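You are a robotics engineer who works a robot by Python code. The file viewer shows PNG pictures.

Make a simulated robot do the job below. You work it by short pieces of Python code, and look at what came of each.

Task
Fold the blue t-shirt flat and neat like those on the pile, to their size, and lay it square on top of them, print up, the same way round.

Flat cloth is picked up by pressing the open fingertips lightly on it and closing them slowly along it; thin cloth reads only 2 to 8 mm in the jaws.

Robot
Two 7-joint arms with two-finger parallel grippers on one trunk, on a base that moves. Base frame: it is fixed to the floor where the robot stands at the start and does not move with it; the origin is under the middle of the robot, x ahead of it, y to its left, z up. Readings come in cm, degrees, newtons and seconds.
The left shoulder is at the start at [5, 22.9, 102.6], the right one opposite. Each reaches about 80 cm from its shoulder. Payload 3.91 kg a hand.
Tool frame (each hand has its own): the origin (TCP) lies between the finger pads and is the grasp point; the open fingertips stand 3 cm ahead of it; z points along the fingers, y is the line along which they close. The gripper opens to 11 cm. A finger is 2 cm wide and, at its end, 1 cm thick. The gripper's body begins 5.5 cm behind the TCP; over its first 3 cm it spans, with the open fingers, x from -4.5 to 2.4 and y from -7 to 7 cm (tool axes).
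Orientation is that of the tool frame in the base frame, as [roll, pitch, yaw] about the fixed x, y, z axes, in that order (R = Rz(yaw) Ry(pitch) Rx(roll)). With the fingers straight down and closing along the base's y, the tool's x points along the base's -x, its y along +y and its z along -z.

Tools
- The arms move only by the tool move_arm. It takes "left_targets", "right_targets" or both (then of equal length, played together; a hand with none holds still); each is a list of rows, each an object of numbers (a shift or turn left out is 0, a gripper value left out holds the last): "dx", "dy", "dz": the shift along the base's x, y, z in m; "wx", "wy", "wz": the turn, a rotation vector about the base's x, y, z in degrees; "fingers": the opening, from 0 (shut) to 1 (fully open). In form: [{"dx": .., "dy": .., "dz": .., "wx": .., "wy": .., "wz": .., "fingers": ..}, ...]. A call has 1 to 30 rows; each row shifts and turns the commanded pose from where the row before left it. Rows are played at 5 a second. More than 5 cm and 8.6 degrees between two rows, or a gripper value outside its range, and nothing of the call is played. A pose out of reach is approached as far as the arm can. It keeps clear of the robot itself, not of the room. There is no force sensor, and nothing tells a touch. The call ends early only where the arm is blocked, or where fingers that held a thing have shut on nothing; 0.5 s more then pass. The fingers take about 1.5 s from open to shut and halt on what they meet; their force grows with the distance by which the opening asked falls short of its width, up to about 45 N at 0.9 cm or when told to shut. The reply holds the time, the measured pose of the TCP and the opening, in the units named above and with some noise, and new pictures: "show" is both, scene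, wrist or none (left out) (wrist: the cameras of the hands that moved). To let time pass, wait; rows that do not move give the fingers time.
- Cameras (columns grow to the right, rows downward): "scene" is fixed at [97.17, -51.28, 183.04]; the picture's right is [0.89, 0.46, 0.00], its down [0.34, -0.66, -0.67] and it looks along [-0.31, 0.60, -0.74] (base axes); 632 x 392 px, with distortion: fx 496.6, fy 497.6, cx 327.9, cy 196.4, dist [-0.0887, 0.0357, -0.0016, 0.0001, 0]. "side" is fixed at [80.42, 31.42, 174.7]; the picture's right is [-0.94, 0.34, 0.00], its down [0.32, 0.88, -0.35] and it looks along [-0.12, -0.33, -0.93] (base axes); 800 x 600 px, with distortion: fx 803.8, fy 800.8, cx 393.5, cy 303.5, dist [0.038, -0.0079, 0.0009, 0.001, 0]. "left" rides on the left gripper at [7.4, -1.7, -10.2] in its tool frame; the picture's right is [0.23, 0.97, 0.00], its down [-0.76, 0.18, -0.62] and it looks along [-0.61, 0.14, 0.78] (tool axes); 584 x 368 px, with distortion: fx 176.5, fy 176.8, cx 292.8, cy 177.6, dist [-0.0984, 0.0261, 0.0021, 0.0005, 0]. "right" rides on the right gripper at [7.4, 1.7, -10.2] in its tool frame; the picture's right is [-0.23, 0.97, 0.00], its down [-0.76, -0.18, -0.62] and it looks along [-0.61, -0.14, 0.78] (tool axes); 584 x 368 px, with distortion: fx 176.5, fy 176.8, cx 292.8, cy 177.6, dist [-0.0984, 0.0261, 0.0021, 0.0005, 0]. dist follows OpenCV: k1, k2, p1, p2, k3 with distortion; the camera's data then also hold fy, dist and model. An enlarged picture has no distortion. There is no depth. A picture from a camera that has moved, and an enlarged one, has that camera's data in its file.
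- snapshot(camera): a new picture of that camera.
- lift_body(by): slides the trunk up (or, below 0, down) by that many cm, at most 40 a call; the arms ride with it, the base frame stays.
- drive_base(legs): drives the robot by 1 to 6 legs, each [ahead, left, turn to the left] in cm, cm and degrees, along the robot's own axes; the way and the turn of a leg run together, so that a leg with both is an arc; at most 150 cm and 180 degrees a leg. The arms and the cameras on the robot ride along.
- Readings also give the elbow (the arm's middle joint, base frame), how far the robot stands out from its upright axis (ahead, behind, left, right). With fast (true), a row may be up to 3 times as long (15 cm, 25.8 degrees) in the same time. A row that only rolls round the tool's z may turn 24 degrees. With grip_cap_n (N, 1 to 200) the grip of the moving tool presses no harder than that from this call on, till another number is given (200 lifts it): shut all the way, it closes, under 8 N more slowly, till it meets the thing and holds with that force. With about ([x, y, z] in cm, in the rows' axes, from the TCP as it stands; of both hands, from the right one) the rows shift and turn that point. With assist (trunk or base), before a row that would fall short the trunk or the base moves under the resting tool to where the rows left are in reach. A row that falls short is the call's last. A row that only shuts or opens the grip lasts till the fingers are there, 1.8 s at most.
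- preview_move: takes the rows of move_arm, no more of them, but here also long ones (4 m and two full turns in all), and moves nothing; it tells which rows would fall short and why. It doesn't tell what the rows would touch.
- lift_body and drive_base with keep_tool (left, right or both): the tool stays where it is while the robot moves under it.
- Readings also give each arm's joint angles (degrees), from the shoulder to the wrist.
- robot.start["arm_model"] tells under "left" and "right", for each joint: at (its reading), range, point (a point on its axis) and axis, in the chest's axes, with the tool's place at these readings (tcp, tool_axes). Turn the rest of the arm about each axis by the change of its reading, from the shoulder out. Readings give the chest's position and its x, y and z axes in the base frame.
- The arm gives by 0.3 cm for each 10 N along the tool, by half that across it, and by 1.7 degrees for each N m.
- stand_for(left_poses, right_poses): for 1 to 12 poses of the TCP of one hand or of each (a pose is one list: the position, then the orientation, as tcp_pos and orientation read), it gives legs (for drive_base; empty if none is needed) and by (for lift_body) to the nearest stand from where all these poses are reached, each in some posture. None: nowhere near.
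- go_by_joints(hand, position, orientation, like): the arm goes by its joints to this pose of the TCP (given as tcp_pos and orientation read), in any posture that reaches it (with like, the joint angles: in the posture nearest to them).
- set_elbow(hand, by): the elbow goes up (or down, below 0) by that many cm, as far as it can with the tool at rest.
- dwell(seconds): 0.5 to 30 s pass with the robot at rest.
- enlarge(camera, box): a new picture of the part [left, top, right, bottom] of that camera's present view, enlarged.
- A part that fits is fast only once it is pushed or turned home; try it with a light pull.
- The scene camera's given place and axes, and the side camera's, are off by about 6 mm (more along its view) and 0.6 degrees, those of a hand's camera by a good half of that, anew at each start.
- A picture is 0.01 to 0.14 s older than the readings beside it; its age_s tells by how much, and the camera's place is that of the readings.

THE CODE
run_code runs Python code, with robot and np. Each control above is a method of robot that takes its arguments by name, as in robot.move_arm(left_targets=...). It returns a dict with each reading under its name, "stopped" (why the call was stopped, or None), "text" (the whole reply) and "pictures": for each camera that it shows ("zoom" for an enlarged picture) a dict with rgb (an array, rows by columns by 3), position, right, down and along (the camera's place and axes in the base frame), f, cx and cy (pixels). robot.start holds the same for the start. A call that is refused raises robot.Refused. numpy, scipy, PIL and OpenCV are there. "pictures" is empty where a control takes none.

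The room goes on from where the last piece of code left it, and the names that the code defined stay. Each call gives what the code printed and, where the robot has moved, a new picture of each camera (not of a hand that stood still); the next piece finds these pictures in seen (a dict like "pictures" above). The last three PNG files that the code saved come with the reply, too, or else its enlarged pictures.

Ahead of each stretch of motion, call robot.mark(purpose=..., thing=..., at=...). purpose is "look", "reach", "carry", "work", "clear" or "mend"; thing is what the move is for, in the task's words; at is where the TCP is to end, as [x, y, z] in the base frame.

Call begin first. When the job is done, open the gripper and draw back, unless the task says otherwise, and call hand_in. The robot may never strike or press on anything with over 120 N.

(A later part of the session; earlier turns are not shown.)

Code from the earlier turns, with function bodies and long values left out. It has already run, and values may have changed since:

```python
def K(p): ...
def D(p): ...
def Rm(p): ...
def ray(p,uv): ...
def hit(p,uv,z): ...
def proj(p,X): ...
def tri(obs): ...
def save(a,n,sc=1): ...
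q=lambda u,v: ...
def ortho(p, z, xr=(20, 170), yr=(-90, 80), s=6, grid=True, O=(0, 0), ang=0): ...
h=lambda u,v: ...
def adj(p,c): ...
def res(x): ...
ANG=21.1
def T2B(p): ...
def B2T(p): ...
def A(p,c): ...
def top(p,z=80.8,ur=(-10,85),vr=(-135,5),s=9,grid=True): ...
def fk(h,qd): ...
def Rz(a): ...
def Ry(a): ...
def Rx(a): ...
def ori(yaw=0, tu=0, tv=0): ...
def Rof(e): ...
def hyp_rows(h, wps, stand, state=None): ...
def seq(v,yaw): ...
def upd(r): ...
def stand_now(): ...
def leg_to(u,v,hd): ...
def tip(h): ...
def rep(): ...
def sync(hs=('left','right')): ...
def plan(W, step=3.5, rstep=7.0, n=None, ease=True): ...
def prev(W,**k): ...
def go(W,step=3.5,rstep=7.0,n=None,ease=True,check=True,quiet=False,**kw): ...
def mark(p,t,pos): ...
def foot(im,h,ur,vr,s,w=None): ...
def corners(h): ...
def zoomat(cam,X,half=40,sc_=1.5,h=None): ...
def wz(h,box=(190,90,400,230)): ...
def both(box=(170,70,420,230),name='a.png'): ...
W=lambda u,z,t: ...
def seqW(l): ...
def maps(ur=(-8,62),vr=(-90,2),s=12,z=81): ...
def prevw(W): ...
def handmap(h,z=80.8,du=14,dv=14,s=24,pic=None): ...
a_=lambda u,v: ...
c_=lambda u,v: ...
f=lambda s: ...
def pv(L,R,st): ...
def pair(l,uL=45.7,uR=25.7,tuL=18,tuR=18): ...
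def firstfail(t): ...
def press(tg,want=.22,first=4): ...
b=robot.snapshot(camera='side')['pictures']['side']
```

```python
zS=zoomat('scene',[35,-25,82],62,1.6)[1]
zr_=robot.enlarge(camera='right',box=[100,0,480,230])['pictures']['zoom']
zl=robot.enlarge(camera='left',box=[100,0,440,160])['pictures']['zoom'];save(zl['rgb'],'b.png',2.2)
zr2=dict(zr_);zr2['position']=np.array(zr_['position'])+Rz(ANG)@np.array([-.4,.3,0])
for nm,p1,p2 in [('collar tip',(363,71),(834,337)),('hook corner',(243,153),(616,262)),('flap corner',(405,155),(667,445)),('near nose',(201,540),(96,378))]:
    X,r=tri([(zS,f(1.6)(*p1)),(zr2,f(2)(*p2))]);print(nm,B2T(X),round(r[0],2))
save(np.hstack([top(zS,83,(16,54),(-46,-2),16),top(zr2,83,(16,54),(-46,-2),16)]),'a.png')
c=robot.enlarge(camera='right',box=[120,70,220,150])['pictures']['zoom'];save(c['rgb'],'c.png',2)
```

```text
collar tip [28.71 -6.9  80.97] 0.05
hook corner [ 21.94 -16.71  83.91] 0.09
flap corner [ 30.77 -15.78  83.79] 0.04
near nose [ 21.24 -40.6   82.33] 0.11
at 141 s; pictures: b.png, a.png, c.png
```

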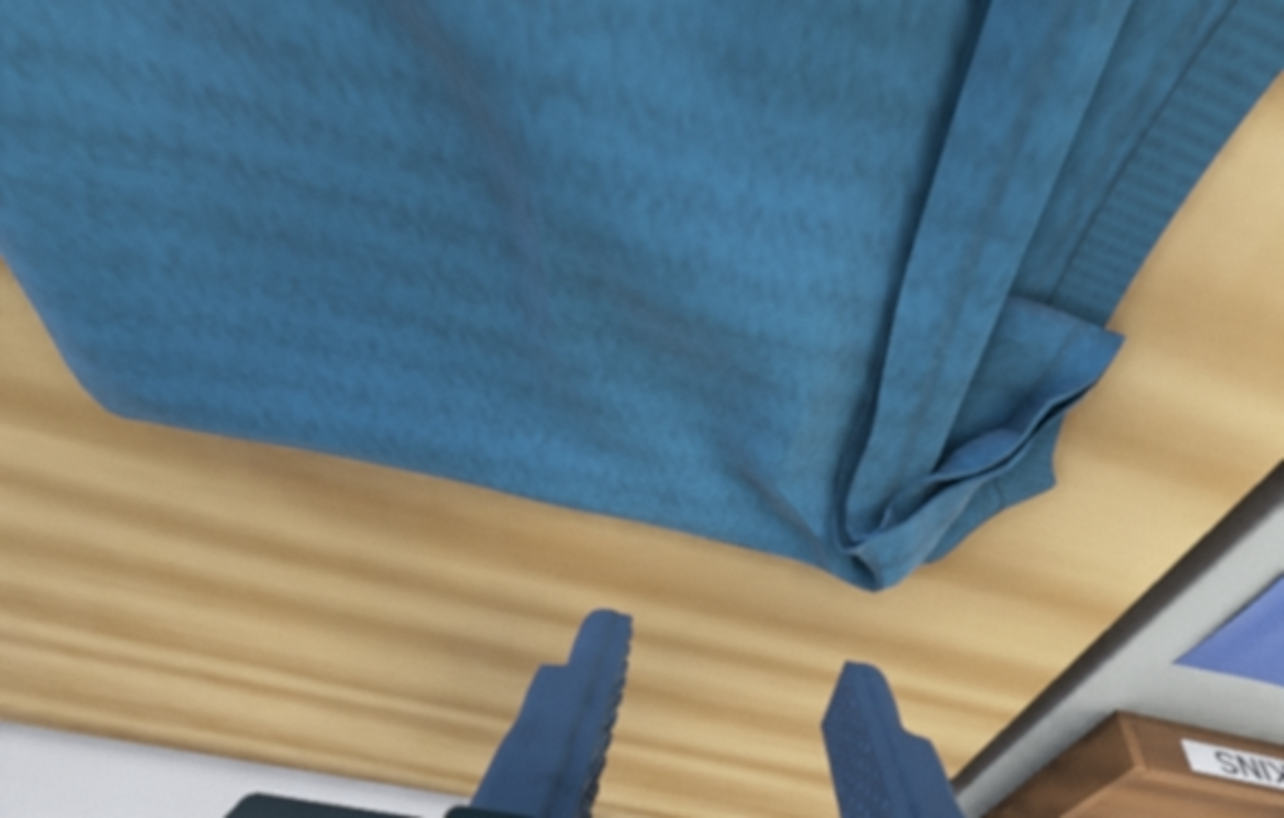

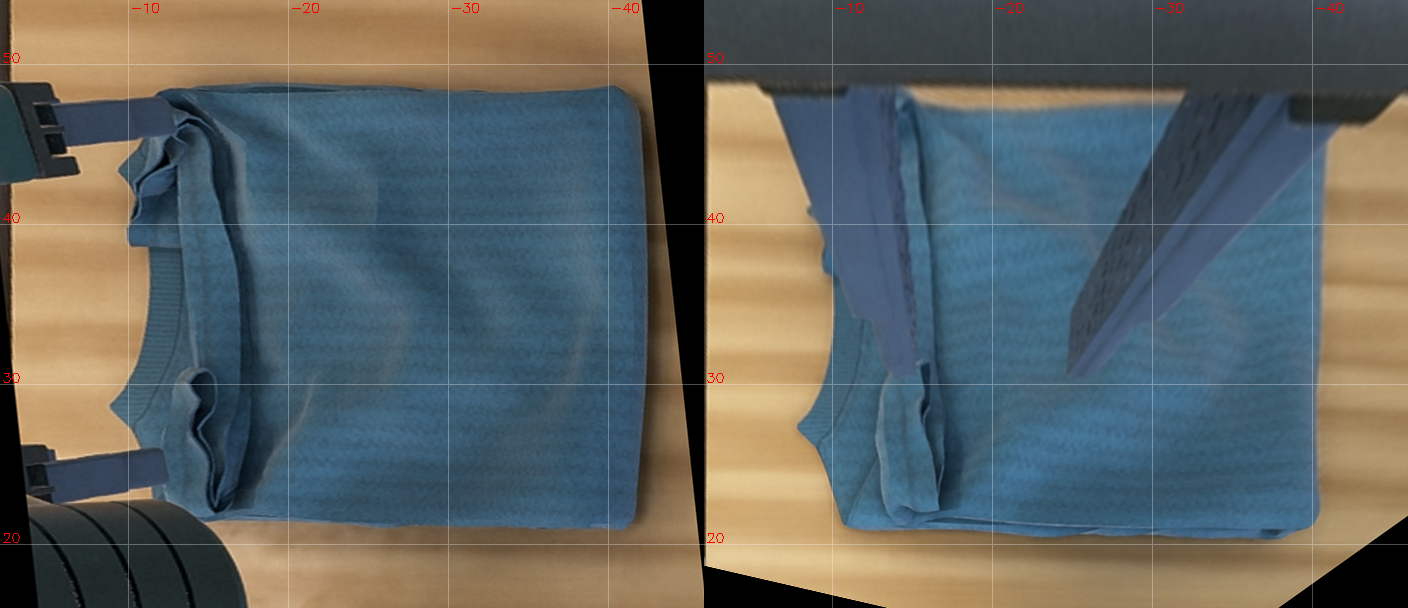

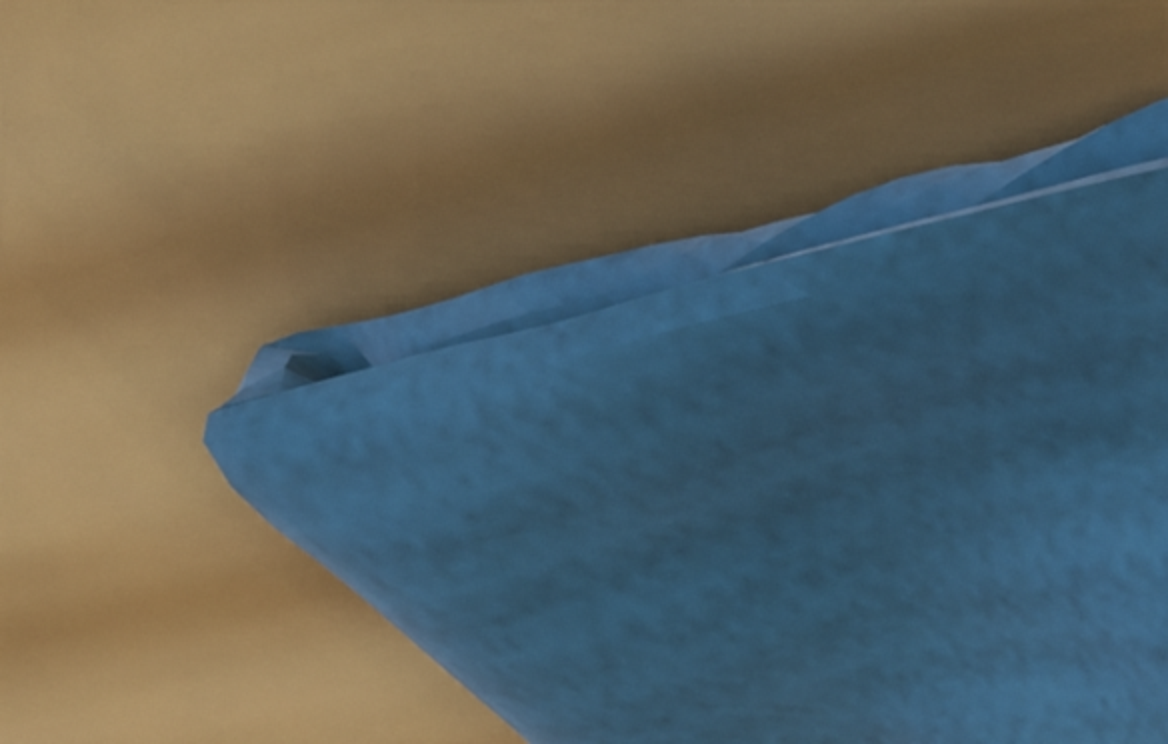

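```python
mark('work','hem of the blue t-shirt',[43.8,-13.2,82.8])
r=go({'left':[([43.8,-18.6,86],ori(0,19,12),.05),([43.8,-18.4,82.8],ori(0,18,18),0)],'right':[([26.3,-19.6,86],ori(0,12,12),.05),([26.3,-19.4,82.75],ori(0,12,18),0)]},step=2,quiet=True)
r=go({'left':[([43.8,-13.3,82.9],None)],'right':[([26.3,-14.2,82.85],None)]},step=1)
save(zoomat('scene',[35,-25,82],62,1.6)[0],'a.png');both((150,30,450,220),'b.png')
```

```text
left err [ 0.01 -0.04 -0.03]
right err [-0.04  0.02 -0.03]
t 145.7 stopped None stand [-18.55 -30.31   0.4  122.54] [64.0, 30.0, 35.0, 30.0]
left tip [ 43.8  -13.32  82.87] z [ 0.31  0.29 -0.9 ] y [-0.    0.95  0.31] grip 0.0 q [66.4, 14.3, -85.3, 56.0, 45.3, -76.0, 46.2] elbow [ 14.37  -1.53 110.5 ]
right tip [ 26.28 -14.18  82.88] z [ 0.2   0.3  -0.93] y [-0.    0.95  0.31] grip 0.0 q [78.2, -6.3, -112.5, 72.7, -108.4, 47.9, -88.5] elbow [ 16.38 -47.76 115.5 ]
left err [-0.   -0.02 -0.03]
right err [-0.02  0.02  0.03]
at 147 s; pictures: scene, right, left, side, a.png, b.png
```

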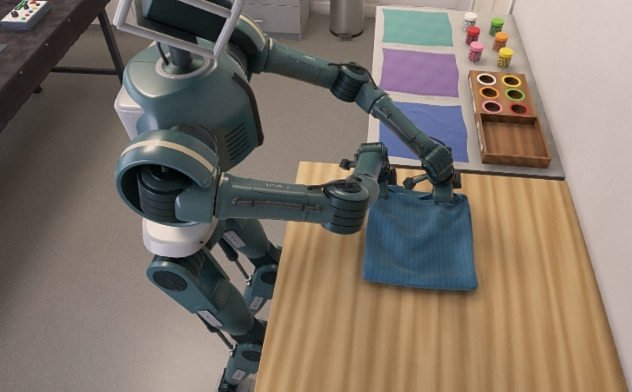

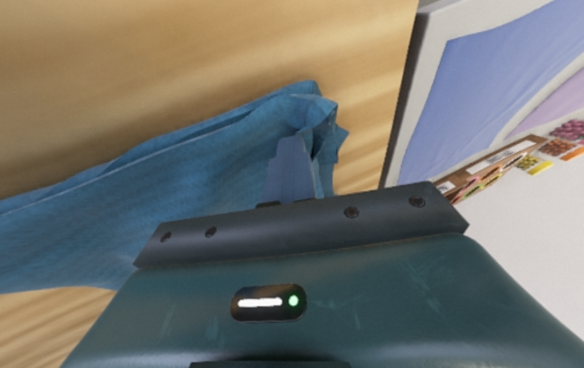

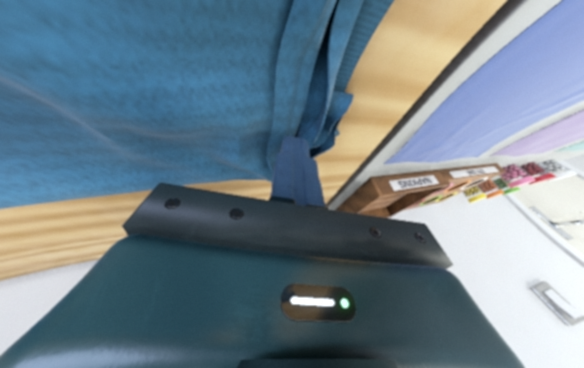

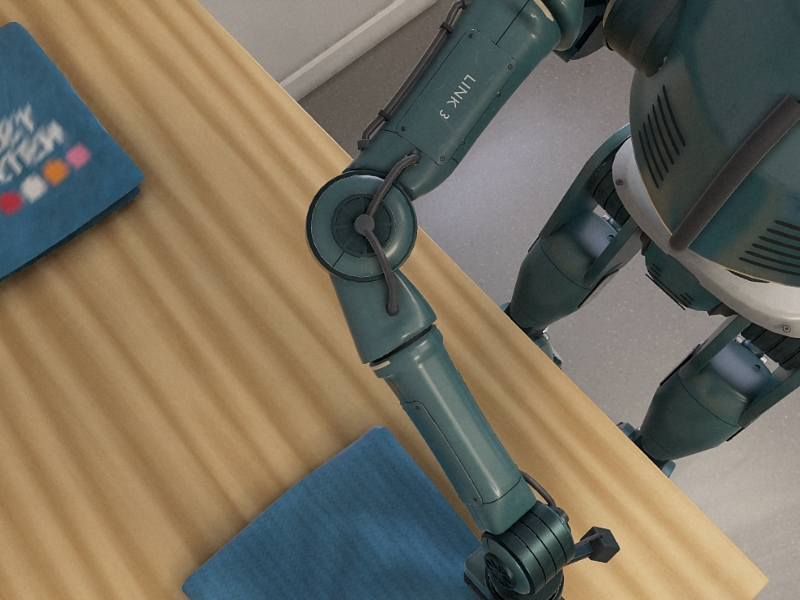

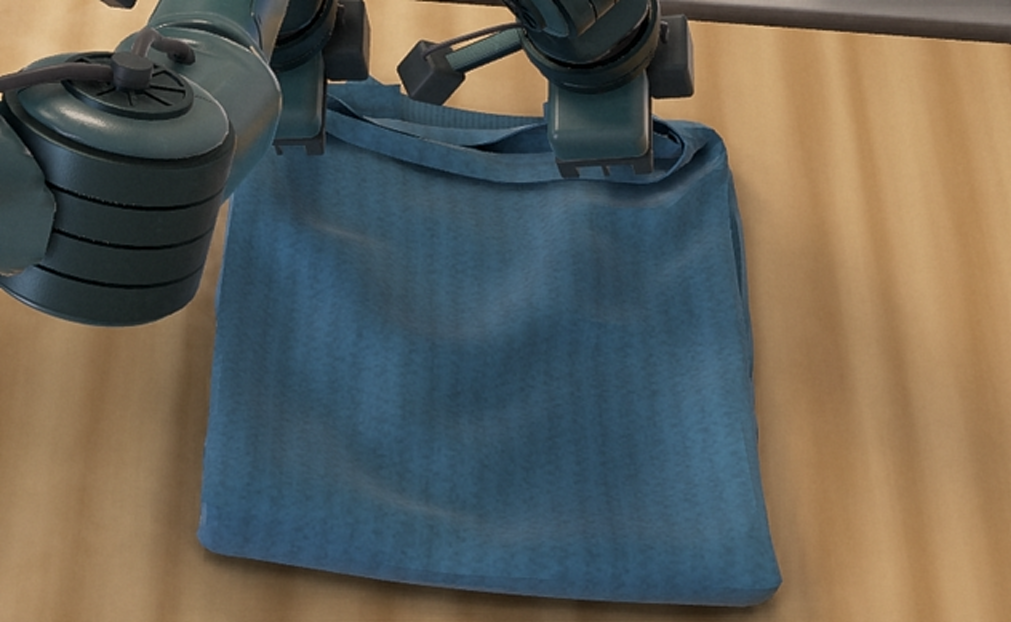

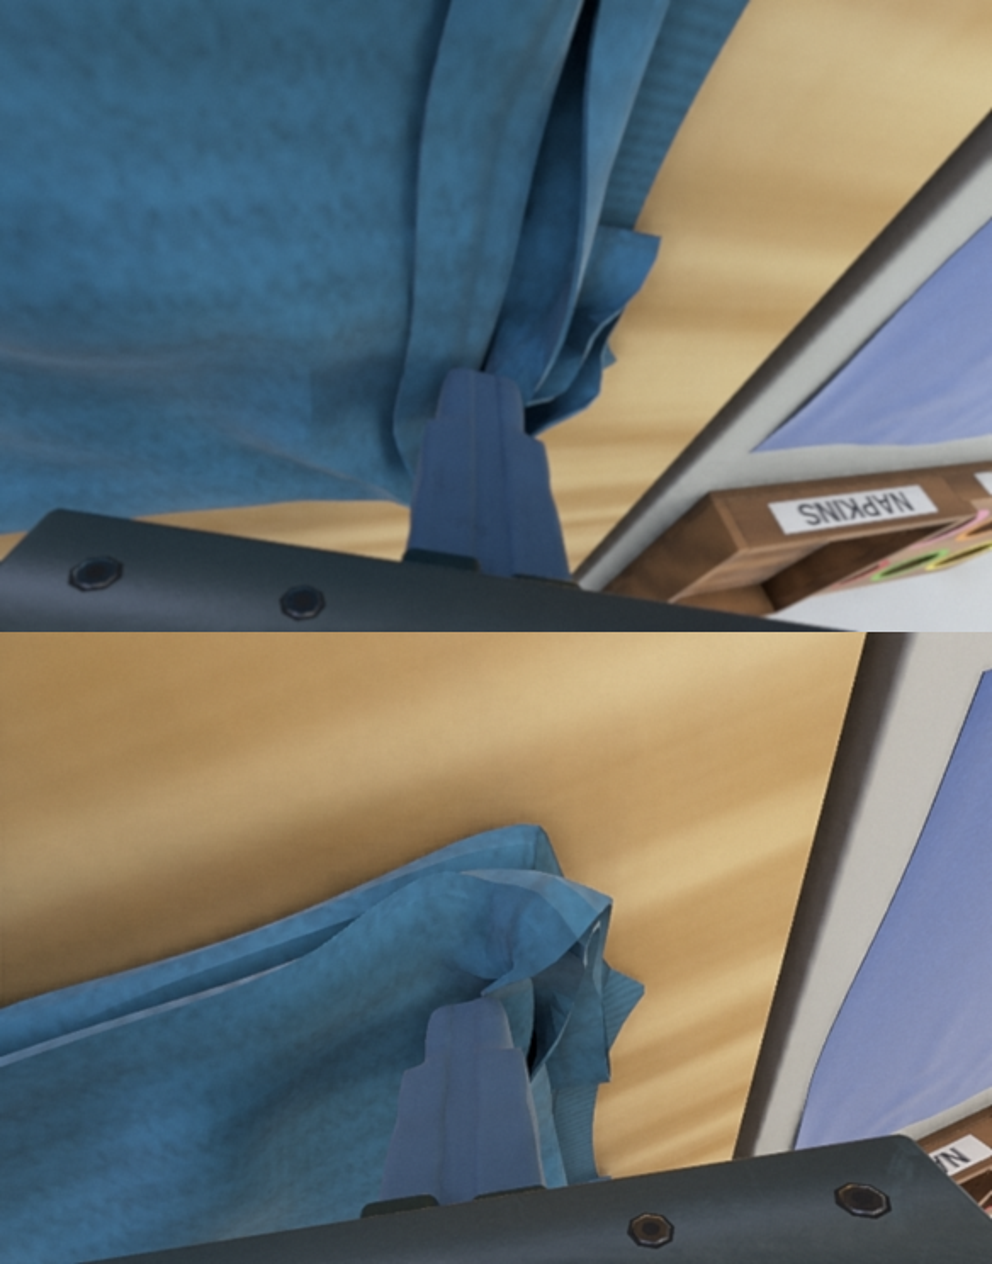

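```python
r=go({'left':[([43.8,-11.5,82.45],None),([43.8,-7.8,82.35],None),([43.8,-7.2,85],None),([44,-11,92],ori(0,19,12),.2)],'right':[([26.3,-12,82.6],None),([26.3,-8.0,82.45],ori(0,12,22)),([26.3,-7.4,85],None),([26,-11.5,92],ori(0,12,14),.2)]},step=1.3)
save(zoomat('scene',[35,-25,82],62,1.6)[0],'a.png');both((130,0,470,220),'b.png')
```

```text
t 153.0 stopped None stand [-18.55 -30.3    0.4  122.53] [64.0, 30.0, 41.0, 30.0]
left tip [ 44.06 -10.99  92.06] z [ 0.33  0.2  -0.92] y [-0.    0.98  0.21] grip 2.12 q [72.4, 24.9, -79.0, 70.3, 52.0, -82.4, 43.9] elbow [ 13.96   4.09 114.09]
right tip [ 25.99 -11.5   92.03] z [ 0.21  0.24 -0.95] y [0.   0.97 0.25] grip 2.23 q [87.5, -10.6, -105.5, 73.4, -100.3, 60.1, -89.3] elbow [ 16.63 -45.4  120.72]
left err [0.06 0.01 0.06]
right err [-0.01  0.    0.03]
at 153 s; pictures: scene, right, left, side, a.png, b.png
```

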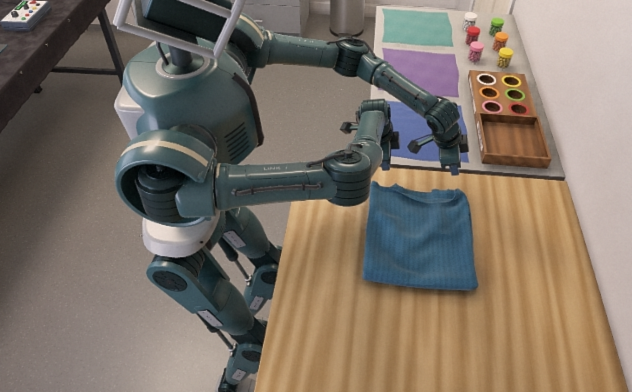

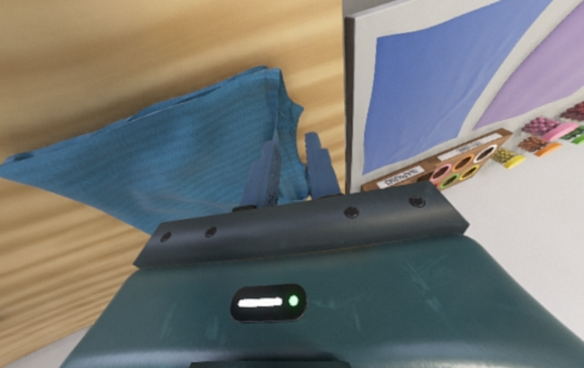

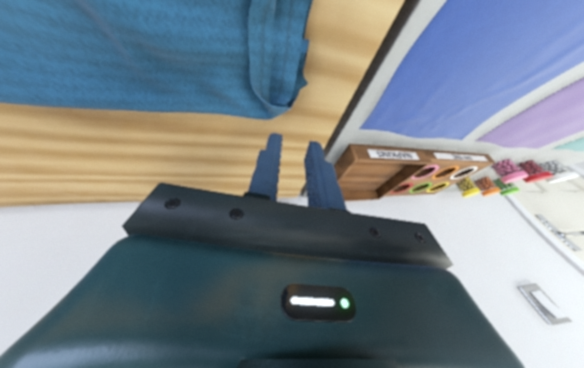

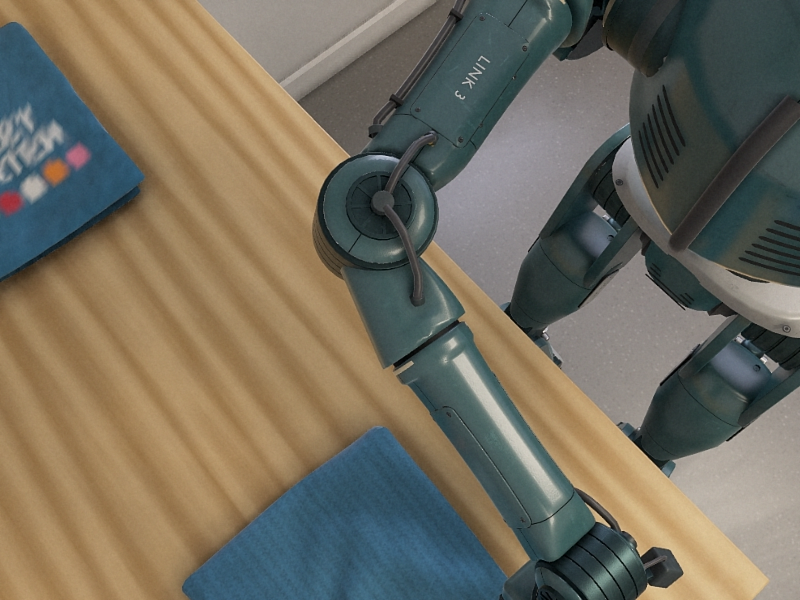

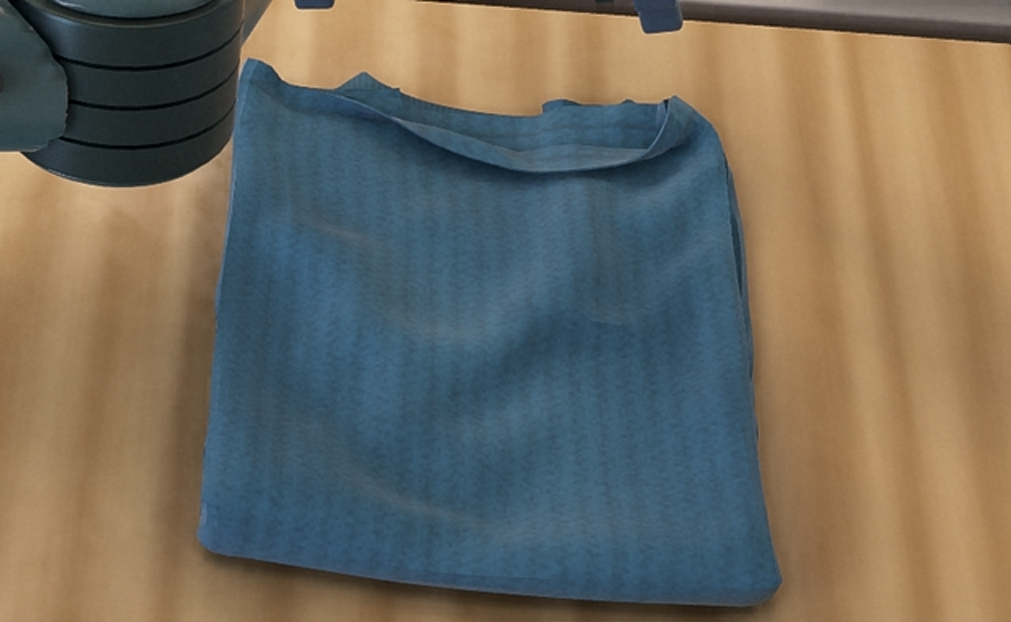

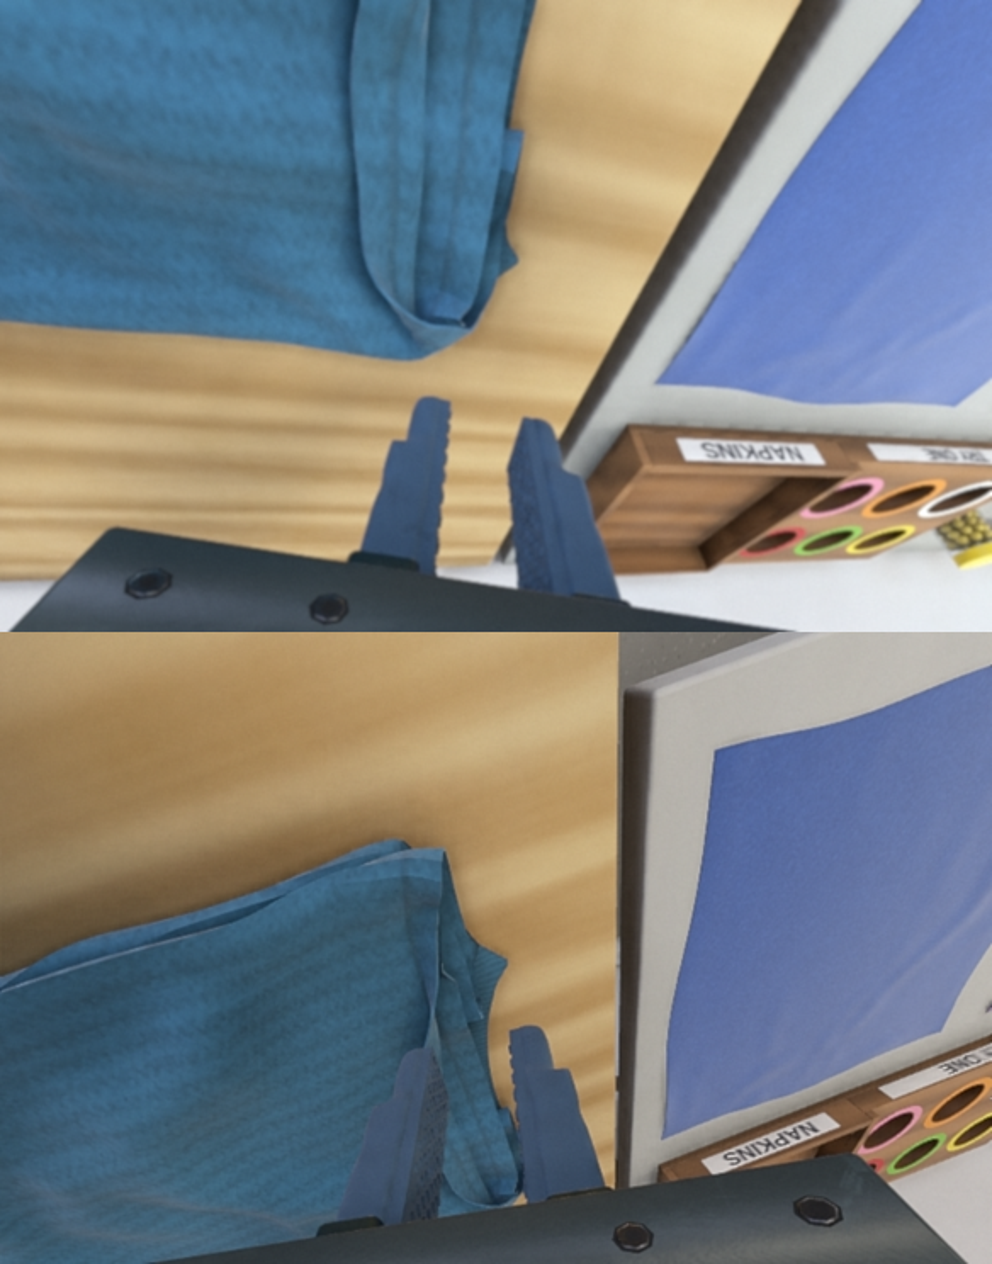

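```python
def pair2(l,tuL,tuR):
    L=[];R=[]
    for v,z,tv,st,du in l:
        L.append(([44.3+du,v,z],ori(0,tuL,tv),st));R.append(([26.2+du,v,z],ori(0,tuR,tv),st))
    return L,R
for tuL,tuR in ((16,12),(22,18)):
  for G in ((-18.5,-68,0,122.5),(-18.5,-62,-10,122.5)):
    for hd,ur,vr in ((-30,-22,-83),(-40,-24,-80)):
        Pa=(ur,vr,hd,122.5);Pb=(ur,vr+19,hd,122.5)
        l=[(-46,90,45,G,0),(-41,82.5,50,G,0),(-41,100,30,G,0),(-50,115,5,G,0),(-95,121,-25,Pa,1),(-121.5,121,-55,Pa,1),(-121.5,114,-55,Pa,1),(-108,104,-48,Pa,1),(-108,104,-48,Pb,1),(-86,86,-35,Pb,1.3),(-82,92,-35,Pb,1.3)]
        L,R=pair2(l,tuL,tuR);t=pv(L,R,G)
        print(tuL,G[1:3],hd,' | '.join(x[:130] for x in t.split('\n')))
```

```text
16 (-68, 0) -30 left hand would fall short: row 9, 10 (row 9: the arm is stretched; short by 4.8 cm and 0.0 degrees; another posture of the arm re | right hand would fall short: row 5 (row 5: joint 2 at its end (1 is at the shoulder); short by 2.2 cm and 12.0 degrees; another po
16 (-68, 0) -40 left hand would fall short: row 9, 10 (row 9: the arm is stretched; short by 4.0 cm and 0.0 degrees; another posture of the arm re | right hand would fall short: row 5, 6, 8, 10, 11 (row 5: joint 2 at its end (1 is at the shoulder); short by 5.5 cm and 34.0 degre
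16 (-62, -10) -30 left hand would fall short: row 9, 10 (row 9: the arm is stretched; short by 4.8 cm and 0.0 degrees; another posture of the arm re | right hand would fall short: row 5 (row 5: the arm would meet the robot's body; short by 3.2 cm and 12.0 degrees; another posture 
16 (-62, -10) -40 left hand would fall short: row 9, 10 (row 9: the arm is stretched; short by 4.0 cm and 0.0 degrees; another posture of the arm re | right hand would fall short: row 5, 6, 8, 10, 11 (row 5: joint 2 at its end (1 is at the shoulder); short by 6.2 cm and 29.0 degre
22 (-68, 0) -30 left hand would fall short: row 9, 10 (row 9: the arm is stretched; short by 3.1 cm and 0.0 degrees; another posture of the arm re
22 (-68, 0) -40 left hand would fall short: row 9 (row 9: the arm is stretched; short by 2.4 cm and 0.0 degrees; another posture of the arm reache | right hand would fall short: row 5, 6, 10, 11 (row 5: joint 2 at its end (1 is at the shoulder); short by 4.4 cm and 28.0 degrees;
22 (-62, -10) -30 left hand would fall short: row 9, 10 (row 9: the arm is stretched; short by 3.1 cm and 0.0 degrees; another posture of the arm re
22 (-62, -10) -40 left hand would fall short: row 9 (row 9: the arm is stretched; short by 2.4 cm and 0.0 degrees; another posture of the arm reache | right hand would fall short: row 5, 6, 10, 11 (row 5: joint 2 at its end (1 is at the shoulder); short by 4.8 cm and 23.0 degrees;
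at 153 s; pictures: scene, side
```

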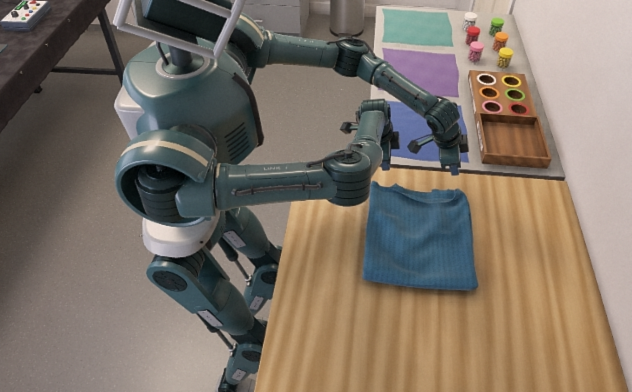

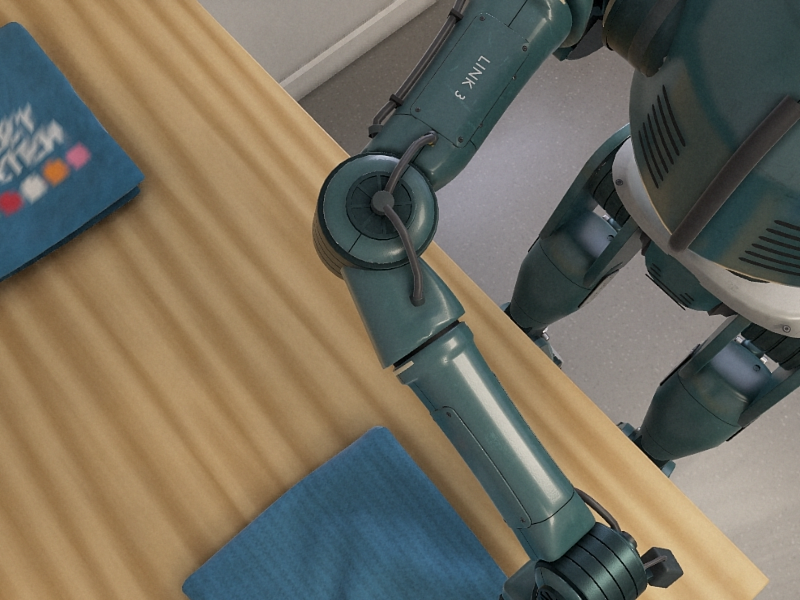

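```python
rep()
```

```text
t 153.0 stopped None stand [-18.55 -30.3    0.4  122.53] [64.0, 30.0, 41.0, 30.0]
left tip [ 44.06 -10.99  92.06] z [ 0.33  0.2  -0.92] y [-0.    0.98  0.21] grip 2.12 q [72.4, 24.9, -79.0, 70.3, 52.0, -82.4, 43.9] elbow [ 13.96   4.09 114.09]
right tip [ 25.99 -11.5   92.03] z [ 0.21  0.24 -0.95] y [0.   0.97 0.25] grip 2.23 q [87.5, -10.6, -105.5, 73.4, -100.3, 60.1, -89.3] elbow [ 16.63 -45.4  120.72]
at 153 s; pictures: none, as the robot has not moved
```

```python
a,b=maps(ur=(0,70),vr=(-125,5),s=9,z=81.5)
s=robot.snapshot(camera='scene')['pictures']['scene'];save(s['rgb'],'c.png',1.6)
```

```text
at 153 s; pictures: a.png, b.png, c.png
```

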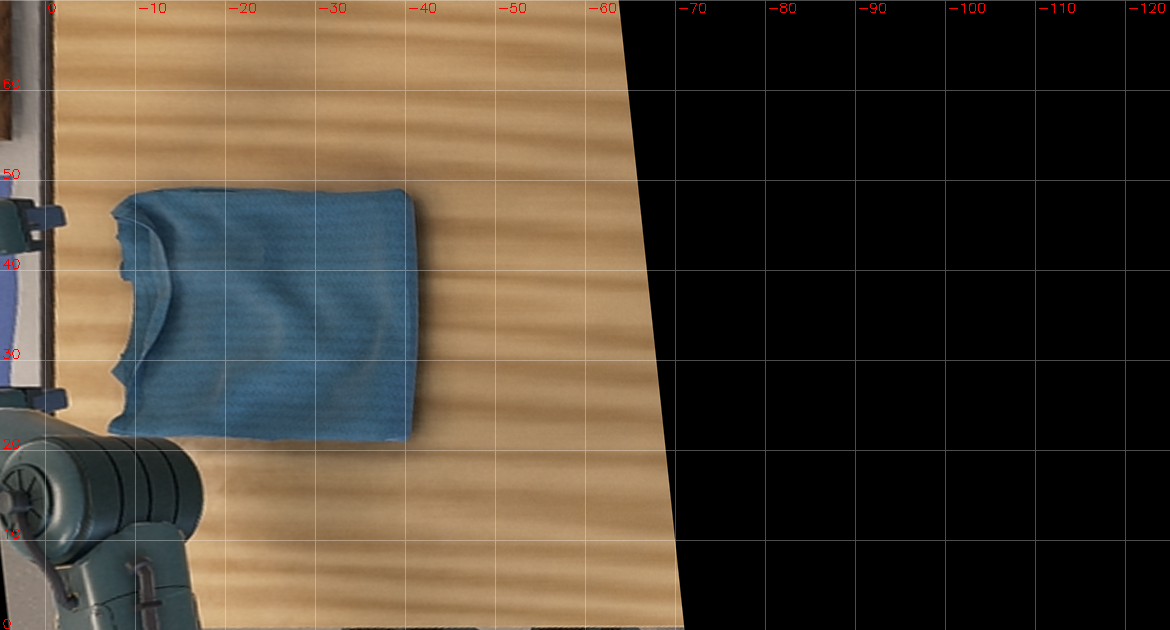

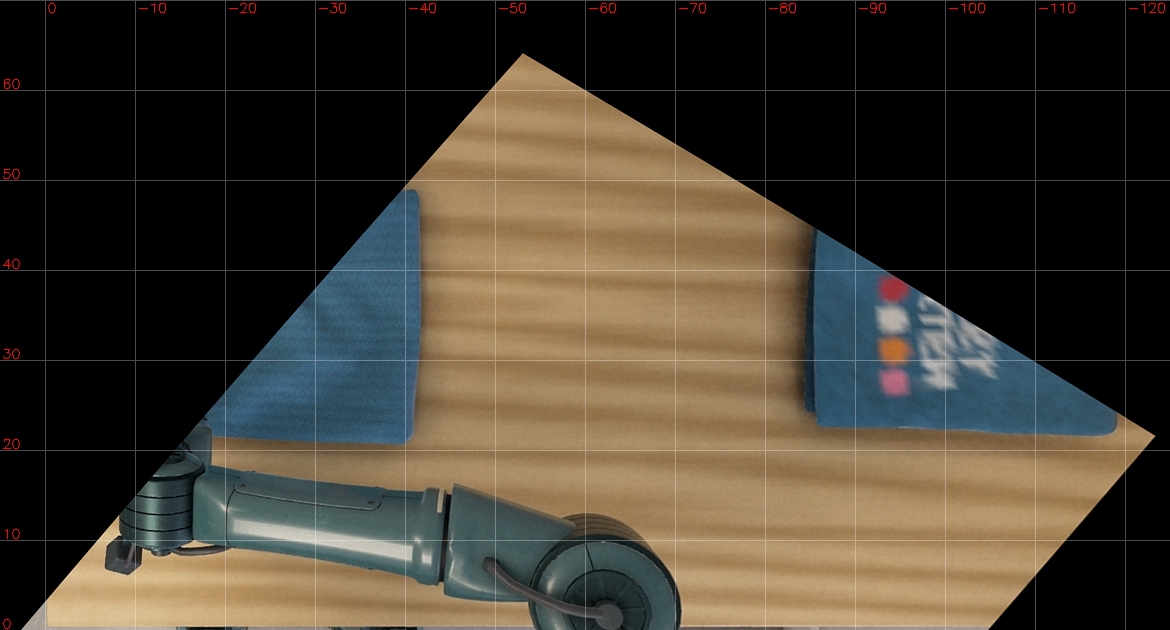

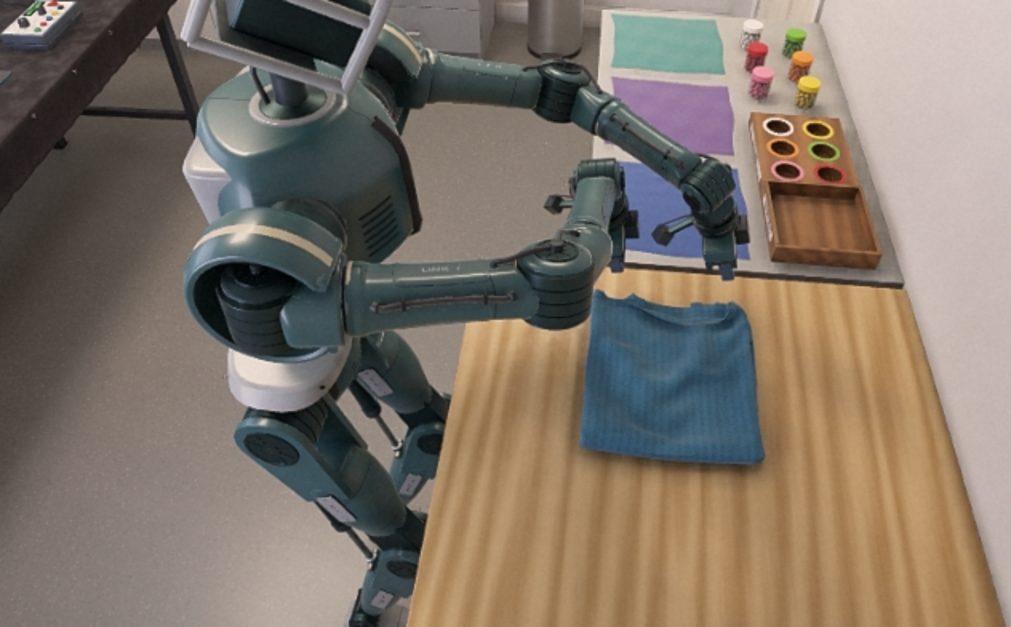

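```python
import time,re
def short(t): 
    return 'OK' if 'every row is in reach' in t else t[:330].replace('\n',' ')
def lay(st,G,tuL,tuR,tvs=(-40,-40,-40,-40),v0=-119.5):
    l=[(-39,81.5,35,G,0),(-50,119,0,G,0),(-97,121,-20,st,1.2),(v0,120,tvs[0],st,1.0),(v0,116,tvs[0],st,1.0),(-108,108,tvs[1],st,1.1),(-97,97,tvs[2],st,1.2),(-86,86,tvs[3],st,1.3)]
    return pair2(l,tuL,tuR)
t0=time.time()
for st in [(-22,-83,-30,122.5),(-20,-83,-20,122.5),(-19,-88,-15,122.5),(-19,-92,-10,122.5),(-19,-92,-20,122.5),(-20,-88,-25,116),(-19,-92,-10,116)]:
    G=(-18.5,-66,-5,122.5)
    L,R=lay(st,G,22,18)
    print(st,short(pv(L,R,st)))
print(time.time()-t0)
print(robot.start['arm_model']['right'])
```

```text
(-22, -83, -30, 122.5) right hand would fall short: row 8 (row 8: joint 2 at its end (1 is at the shoulder); short by 15.6 cm and 0.0 degrees; no clear posture reaches the last pose from here; it does with the base 0.0 cm ahead and 10.0 to the left and the trunk moved by -15.0; with assist the robot looks for a place from which the rows are in reach)
(-20, -83, -20, 122.5) left hand would fall short: row 4, 5 (row 4: the arm is stretched; short by 4.7 cm and 4.0 degrees; another posture of the arm reaches the last pose; with assist the robot looks for a place from which the rows are in reach) right hand would fall short: row 8 (row 8: joint 2 at its end (1 is at the shoulder); short by 5.3 cm and 
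(-19, -88, -15, 122.5) right hand would fall short: row 8 (row 8: joint 2 at its end (1 is at the shoulder); short by 6.8 cm and 0.0 degrees; no clear posture reaches the last pose from here; it does with the base 7.1 cm ahead and 7.1 to the left; it does with the tool turned by [19.0, 22.0, 7.0] degrees about the base axes; with assist the robot look
(-19, -92, -10, 122.5) right hand would fall short: row 8 (row 8: joint 2, 6 at its end (1 is at the shoulder); short by 8.2 cm and 0.0 degrees; no clear posture reaches the last pose from here; it does with the base 7.1 cm ahead and 7.1 to the left; it does with the tool turned by [21.0, 20.0, 7.0] degrees about the base axes; with assist the robot l
(-19, -92, -20, 122.5) right hand would fall short: row 7, 8 (row 7: joint 2, 6 at its end (1 is at the shoulder); short by 0.5 cm and 0.0 degrees; no clear posture reaches the last pose from here; it does with the base 0.0 cm ahead and 20.0 to the left; with assist the robot looks for a place from which the rows are in reach)
(-20, -88, -25, 116) right hand would fall short: row 8 (row 8: joint 2, 6 at its end (1 is at the shoulder); short by 14.6 cm and 2.0 degrees; no clear posture reaches the last pose from here; it does with the base 0.0 cm ahead and 10.0 to the left; with assist the robot looks for a place from which the rows are in reach)
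(-19, -92, -10, 116) left hand would fall short: row 4 (row 4: joint 2, 4 at its end (1 is at the shoulder); short by 3.6 cm and 3.0 degrees; another posture of the arm reaches the last pose; with assist the robot looks for a place from which the rows are in reach) right hand would fall short: row 8 (row 8: joint 2, 6 at its end (1 is at the shoulde
3.528079032897949
{'at': [127.07, 25.44, -96.71, 92.16, -56.14, 98.15, -112.53], 'range': [[-66.0, 170.0], [-23.0, 147.0], [-147.0, 147.0], [2.0, 144.0], [-164.0, 164.0], [-115.0, 115.0], [-172.0, 172.0]], 'point': [[5.0, -16.46, 0.0], [5.0, -22.9, 0.0], [11.7, -26.9, 5.06], [28.16, -34.42, 17.2], [33.31, -26.46, 19.68], [41.13, -7.84, 22.6], [41.13, -7.83, 17.1]], 'axis': [[0.0, -1.0, 0.0], [0.6028, 0.0, -0.7979], [0.7205, -0.4296, 0.5443], [-0.5586, 0.1055, 0.8227], [0.3834, 0.9124, 0.1433], [-0.922, 0.3872, 0.0016], [-0.0009, 0.002, -1.0]], 'slides': [False, False, False, False, False, False, False], 'tcp': [41.11, -7.8, 3.6], 'tool_axes': [[-1.0, 0.0044, 0.0009], [0.0044, 1.0, 0.002], [-0.0009, 0.002, -1.0]]}
at 153 s; pictures: scene, side
```

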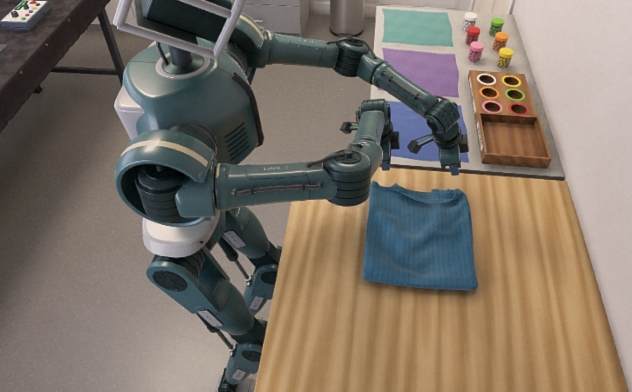

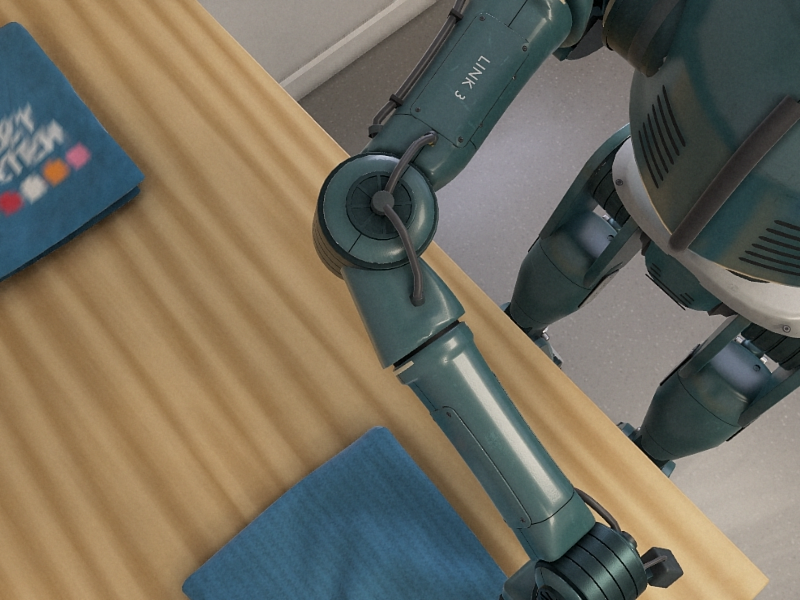

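```python
def sh(t):
    if 'every row is in reach' in t: return 'OK'
    return ' | '.join(f"{m[0][0]}:{m[1]} {m[2][:22]} {m[3]}" for m in re.findall(r"(left|right) hand would fall short: row ([\d, ]+) \(row \d+: (.*?); short by ([\d.]+) cm",t)) or t[:200]
G=(-18.5,-66,-5,122.5)
for hd,u in [(-5,-18.5),(-10,-18.5),(-15,-19),(-20,-20)]:
  for v in (-80,-84,-88):
    for z in (122.5,117):
        st=(u,v,hd,z)
        L,R=lay(st,G,22,18,tvs=(-58,-48,-38,-28),v0=-118.5)
        print(st,sh(pv(L,R,st)))
```

```text
(-18.5, -80, -5, 122.5) l:4, 5, 6 joint 2 at its end (1  19.2
(-18.5, -80, -5, 117) l:3, 4, 5, 6 joint 2 at its end (1  3.5
(-18.5, -84, -5, 122.5) l:4, 5 joint 2 at its end (1  7.5
(-18.5, -84, -5, 117) l:4, 5, 6 joint 2 at its end (1  16.2
(-18.5, -88, -5, 122.5) OK
(-18.5, -88, -5, 117) l:4 joint 2 at its end (1  2.6
(-18.5, -80, -10, 122.5) l:4, 5, 6 joint 2 at its end (1  9.0
(-18.5, -80, -10, 117) l:4, 5, 6 the arm is stretched 18.3
(-18.5, -84, -10, 122.5) OK
(-18.5, -84, -10, 117) l:4, 5 joint 2 at its end (1  3.8
(-18.5, -88, -10, 122.5) OK
(-18.5, -88, -10, 117) OK
(-19, -80, -15, 122.5) l:4, 5 joint 2 at its end (1  3.1
(-19, -80, -15, 117) l:4, 5 the arm is stretched 8.1
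(-19, -84, -15, 122.5) OK
(-19, -84, -15, 117) OK
(-19, -88, -15, 122.5) r:8 joint 2 at its end (1  2.6
(-19, -88, -15, 117) r:8 joint 2 at its end (1  1.6
(-20, -80, -20, 122.5) OK
(-20, -80, -20, 117) l:4 the arm is stretched 2.8
(-20, -84, -20, 122.5) r:8 the arm would meet the 2.0
(-20, -84, -20, 117) r:8 joint 2 at its end (1  0.8
(-20, -88, -20, 122.5) r:8 joint 2 at its end (1  8.5
(-20, -88, -20, 117) r:8 joint 2 at its end (1  8.0
at 153 s; pictures: scene, side
```

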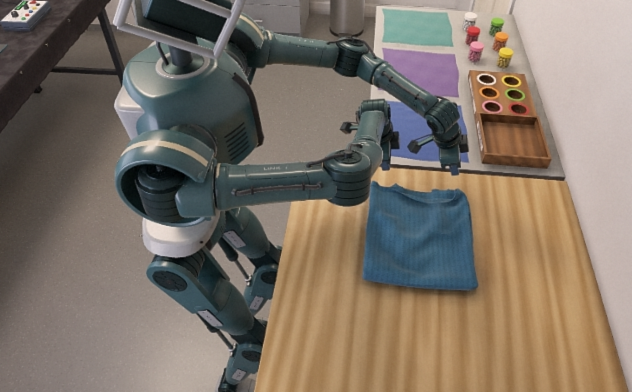

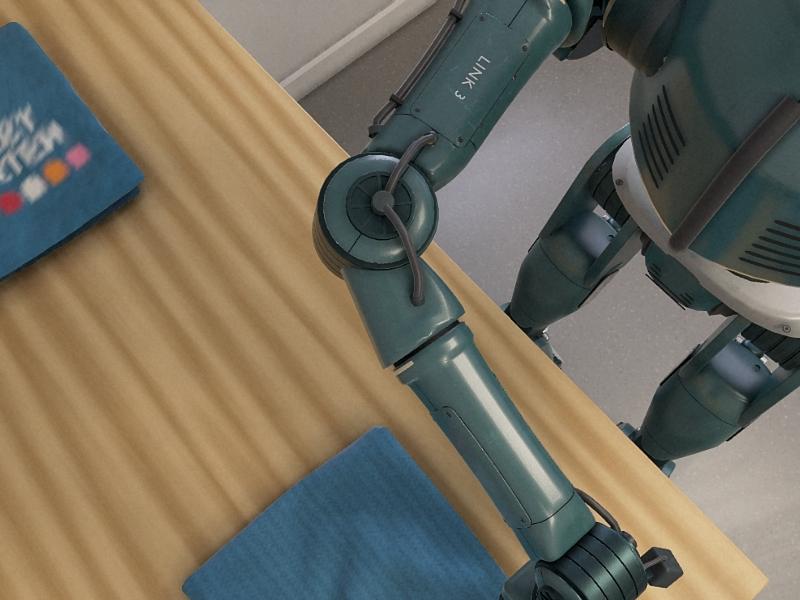

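```python
m=robot.start['arm_model']['right'];P=np.array(m['point'])
# upper arm / forearm lengths
ax=np.array(m['axis']);S=P[1];E=P[3];Wp=P[5]
print('upper',np.linalg.norm(E-S),'fore',np.linalg.norm(Wp-E),'wrist-tcp',np.linalg.norm(np.array(m['tcp'])-Wp))
def elb(st,tipp,R):
    c=np.array([st[0],st[1],st[3]]);sh_=c+Rz(st[2])@np.array([5,-22.9,0]);w=np.array(tipp)-22*R[:,2]
    a,b=np.linalg.norm(E-S),np.linalg.norm(Wp-E);d=np.linalg.norm(w-sh_);x=(a*a-b*b+d*d)/2/d;r=np.sqrt(max(a*a-x*x,0));n=(w-sh_)/d
    cc=sh_+x*n;return cc[1]-r*np.sqrt(1-n[1]**2),r
for st in [(-20,-80,-20,122.5),(-19.5,-82,-17,122.5),(-19,-84,-13,122.5),(-21,-82,-20,122.5),(-21,-85,-15,122.5),(-22,-83,-20,122.5),(-22,-86,-15,122.5),(-21,-79,-24,122.5),(-21,-81,-22,125)]:
    out=[]
    for tvs,v0 in [((-58,-48,-38,-28),-118.5),((-58,-48,-38,-28),-120.5),((-62,-50,-42,-36),-118.5),((-62,-50,-38,-20),-119.5)]:
        L,R=lay(st,G,22,18,tvs=tvs,v0=v0);out.append(sh(pv(L,R,st)))
    print(st,'elbow worst v %.1f r %.1f'%elb(st,[27.2,-118.5,118],ori(0,18,-58)),out)
r=robot.preview_move(right_targets=[dict(dz=.02)]);print({k:v for k,v in r.items() if k!='pictures'})
```

```text
upper 31.06341900048995 fore 30.064552216854988 wrist-tcp 19.00005263150605
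(-20, -80, -20, 122.5) elbow worst v -123.1 r 21.2 ['OK', 'l:4, 5 the arm is stretched 3.1', 'OK', 'OK']
(-19.5, -82, -17, 122.5) elbow worst v -124.8 r 21.9 ['OK', 'l:4, 5 joint 2 at its end (1  1.7', 'OK', 'OK']
(-19, -84, -13, 122.5) elbow worst v -126.4 r 22.8 ['OK', 'l:4 joint 2 at its end (1  1.4', 'OK', 'OK']
(-21, -82, -20, 122.5) elbow worst v -123.4 r 20.5 ['OK', 'l:4, 5 the arm is stretched 1.4', 'r:8 joint 2 at its end (1  3.7', 'OK']
(-21, -85, -15, 122.5) elbow worst v -125.5 r 21.4 ['OK', 'l:4 joint 2 at its end (1  1.7', 'r:8 joint 2 at its end (1  3.5', 'OK']
(-22, -83, -20, 122.5) elbow worst v -123.2 r 19.9 ['r:8 joint 2 at its end (1  2.5', 'l:4, 5 the arm is stretched 1.8 | r:8 joint 2 at its end (1  2.5', 'r:8 joint 2 at its end (1  6.0', 'OK']
(-22, -86, -15, 122.5) elbow worst v -125.3 r 20.8 ['r:8 joint 2 at its end (1  2.0', 'l:4, 5 the arm is stretched 2.2 | r:8 joint 2 at its end (1  2.0', 'r:8 joint 2 at its end (1  5.5', 'OK']
(-21, -79, -24, 122.5) elbow worst v -121.1 r 19.8 ['OK', 'l:4, 5 the arm is stretched 2.5', 'r:8 joint 2 at its end (1  3.2', 'OK']
(-21, -81, -22, 125) elbow worst v -122.6 r 20.3 ['r:8 the arm would meet the 1.4', 'l:4 the arm is stretched 0.3 | r:8 the arm would meet the 1.4', 'r:8 the arm would meet the 4.9', 'OK']
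{'stopped': None, 'text': 'every row is in reach', 'every row is in reach': ''}
at 153 s; pictures: scene, side
```

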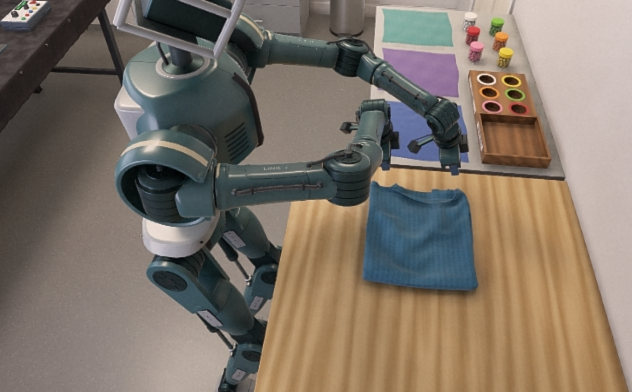

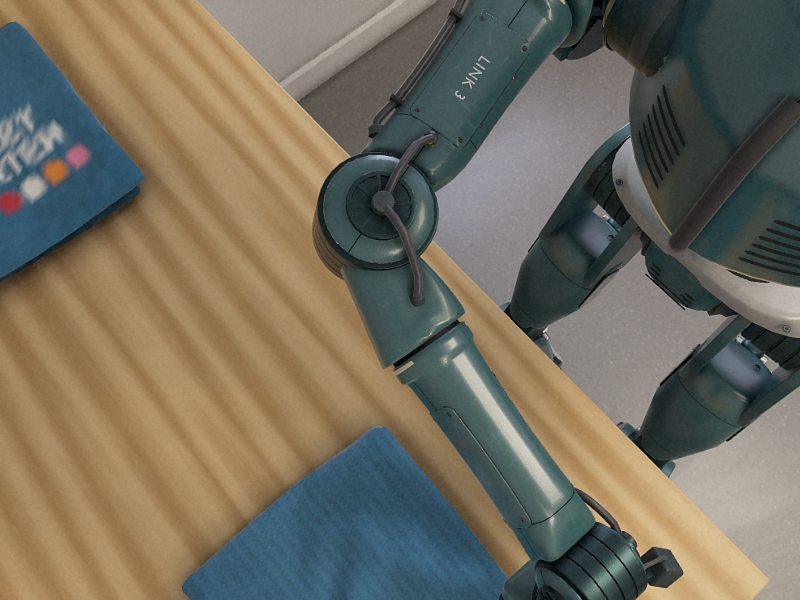

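```python
Pst=(-20,-80.5,-20,122.5)
for Gs in [tuple(stand_now()),(-18.5,-40,-5,122.5),(-18.5,-50,-5,122.5),(-18.5,-56,-8,122.5),(-18.5,-62,-10,122.5),(-20,-55,-20,122.5)]:
    out=[]
    for tvg in (25,40):
        l=[(-42,88,20,Gs,0),(-40.5,81.5,18,Gs,0),(-39,81,tvg,Gs,0),(-42,100,10,Gs,0),(-48,120,-10,Gs,0)]
        L,R=pair2(l,22,18);out.append(sh(pv(L,R,Gs)))
    print(np.round(Gs,1),out)
```

```text
[-18.5 -30.3   0.4 122.5] ['l:1, 2, 3, 4, 5 joint 2 at its end (1  8.9', 'l:1, 2, 3, 4, 5 joint 2 at its end (1  8.9']
[-18.5 -40.   -5.  122.5] ['OK', 'l:3 joint 2 at its end (1  0.7']
[-18.5 -50.   -5.  122.5] ['OK', 'OK']
[-18.5 -56.   -8.  122.5] ['OK', 'OK']
[-18.5 -62.  -10.  122.5] ['r:2, 3, 4, 5 joint 2 at its end (1  3.3', 'r:2, 3, 4, 5 joint 2 at its end (1  3.3']
[-20.  -55.  -20.  122.5] ['r:2, 3, 4, 5 the arm would meet the 2.6', 'r:2, 3, 4, 5 the arm would meet the 2.6']
at 153 s; pictures: scene, side
```

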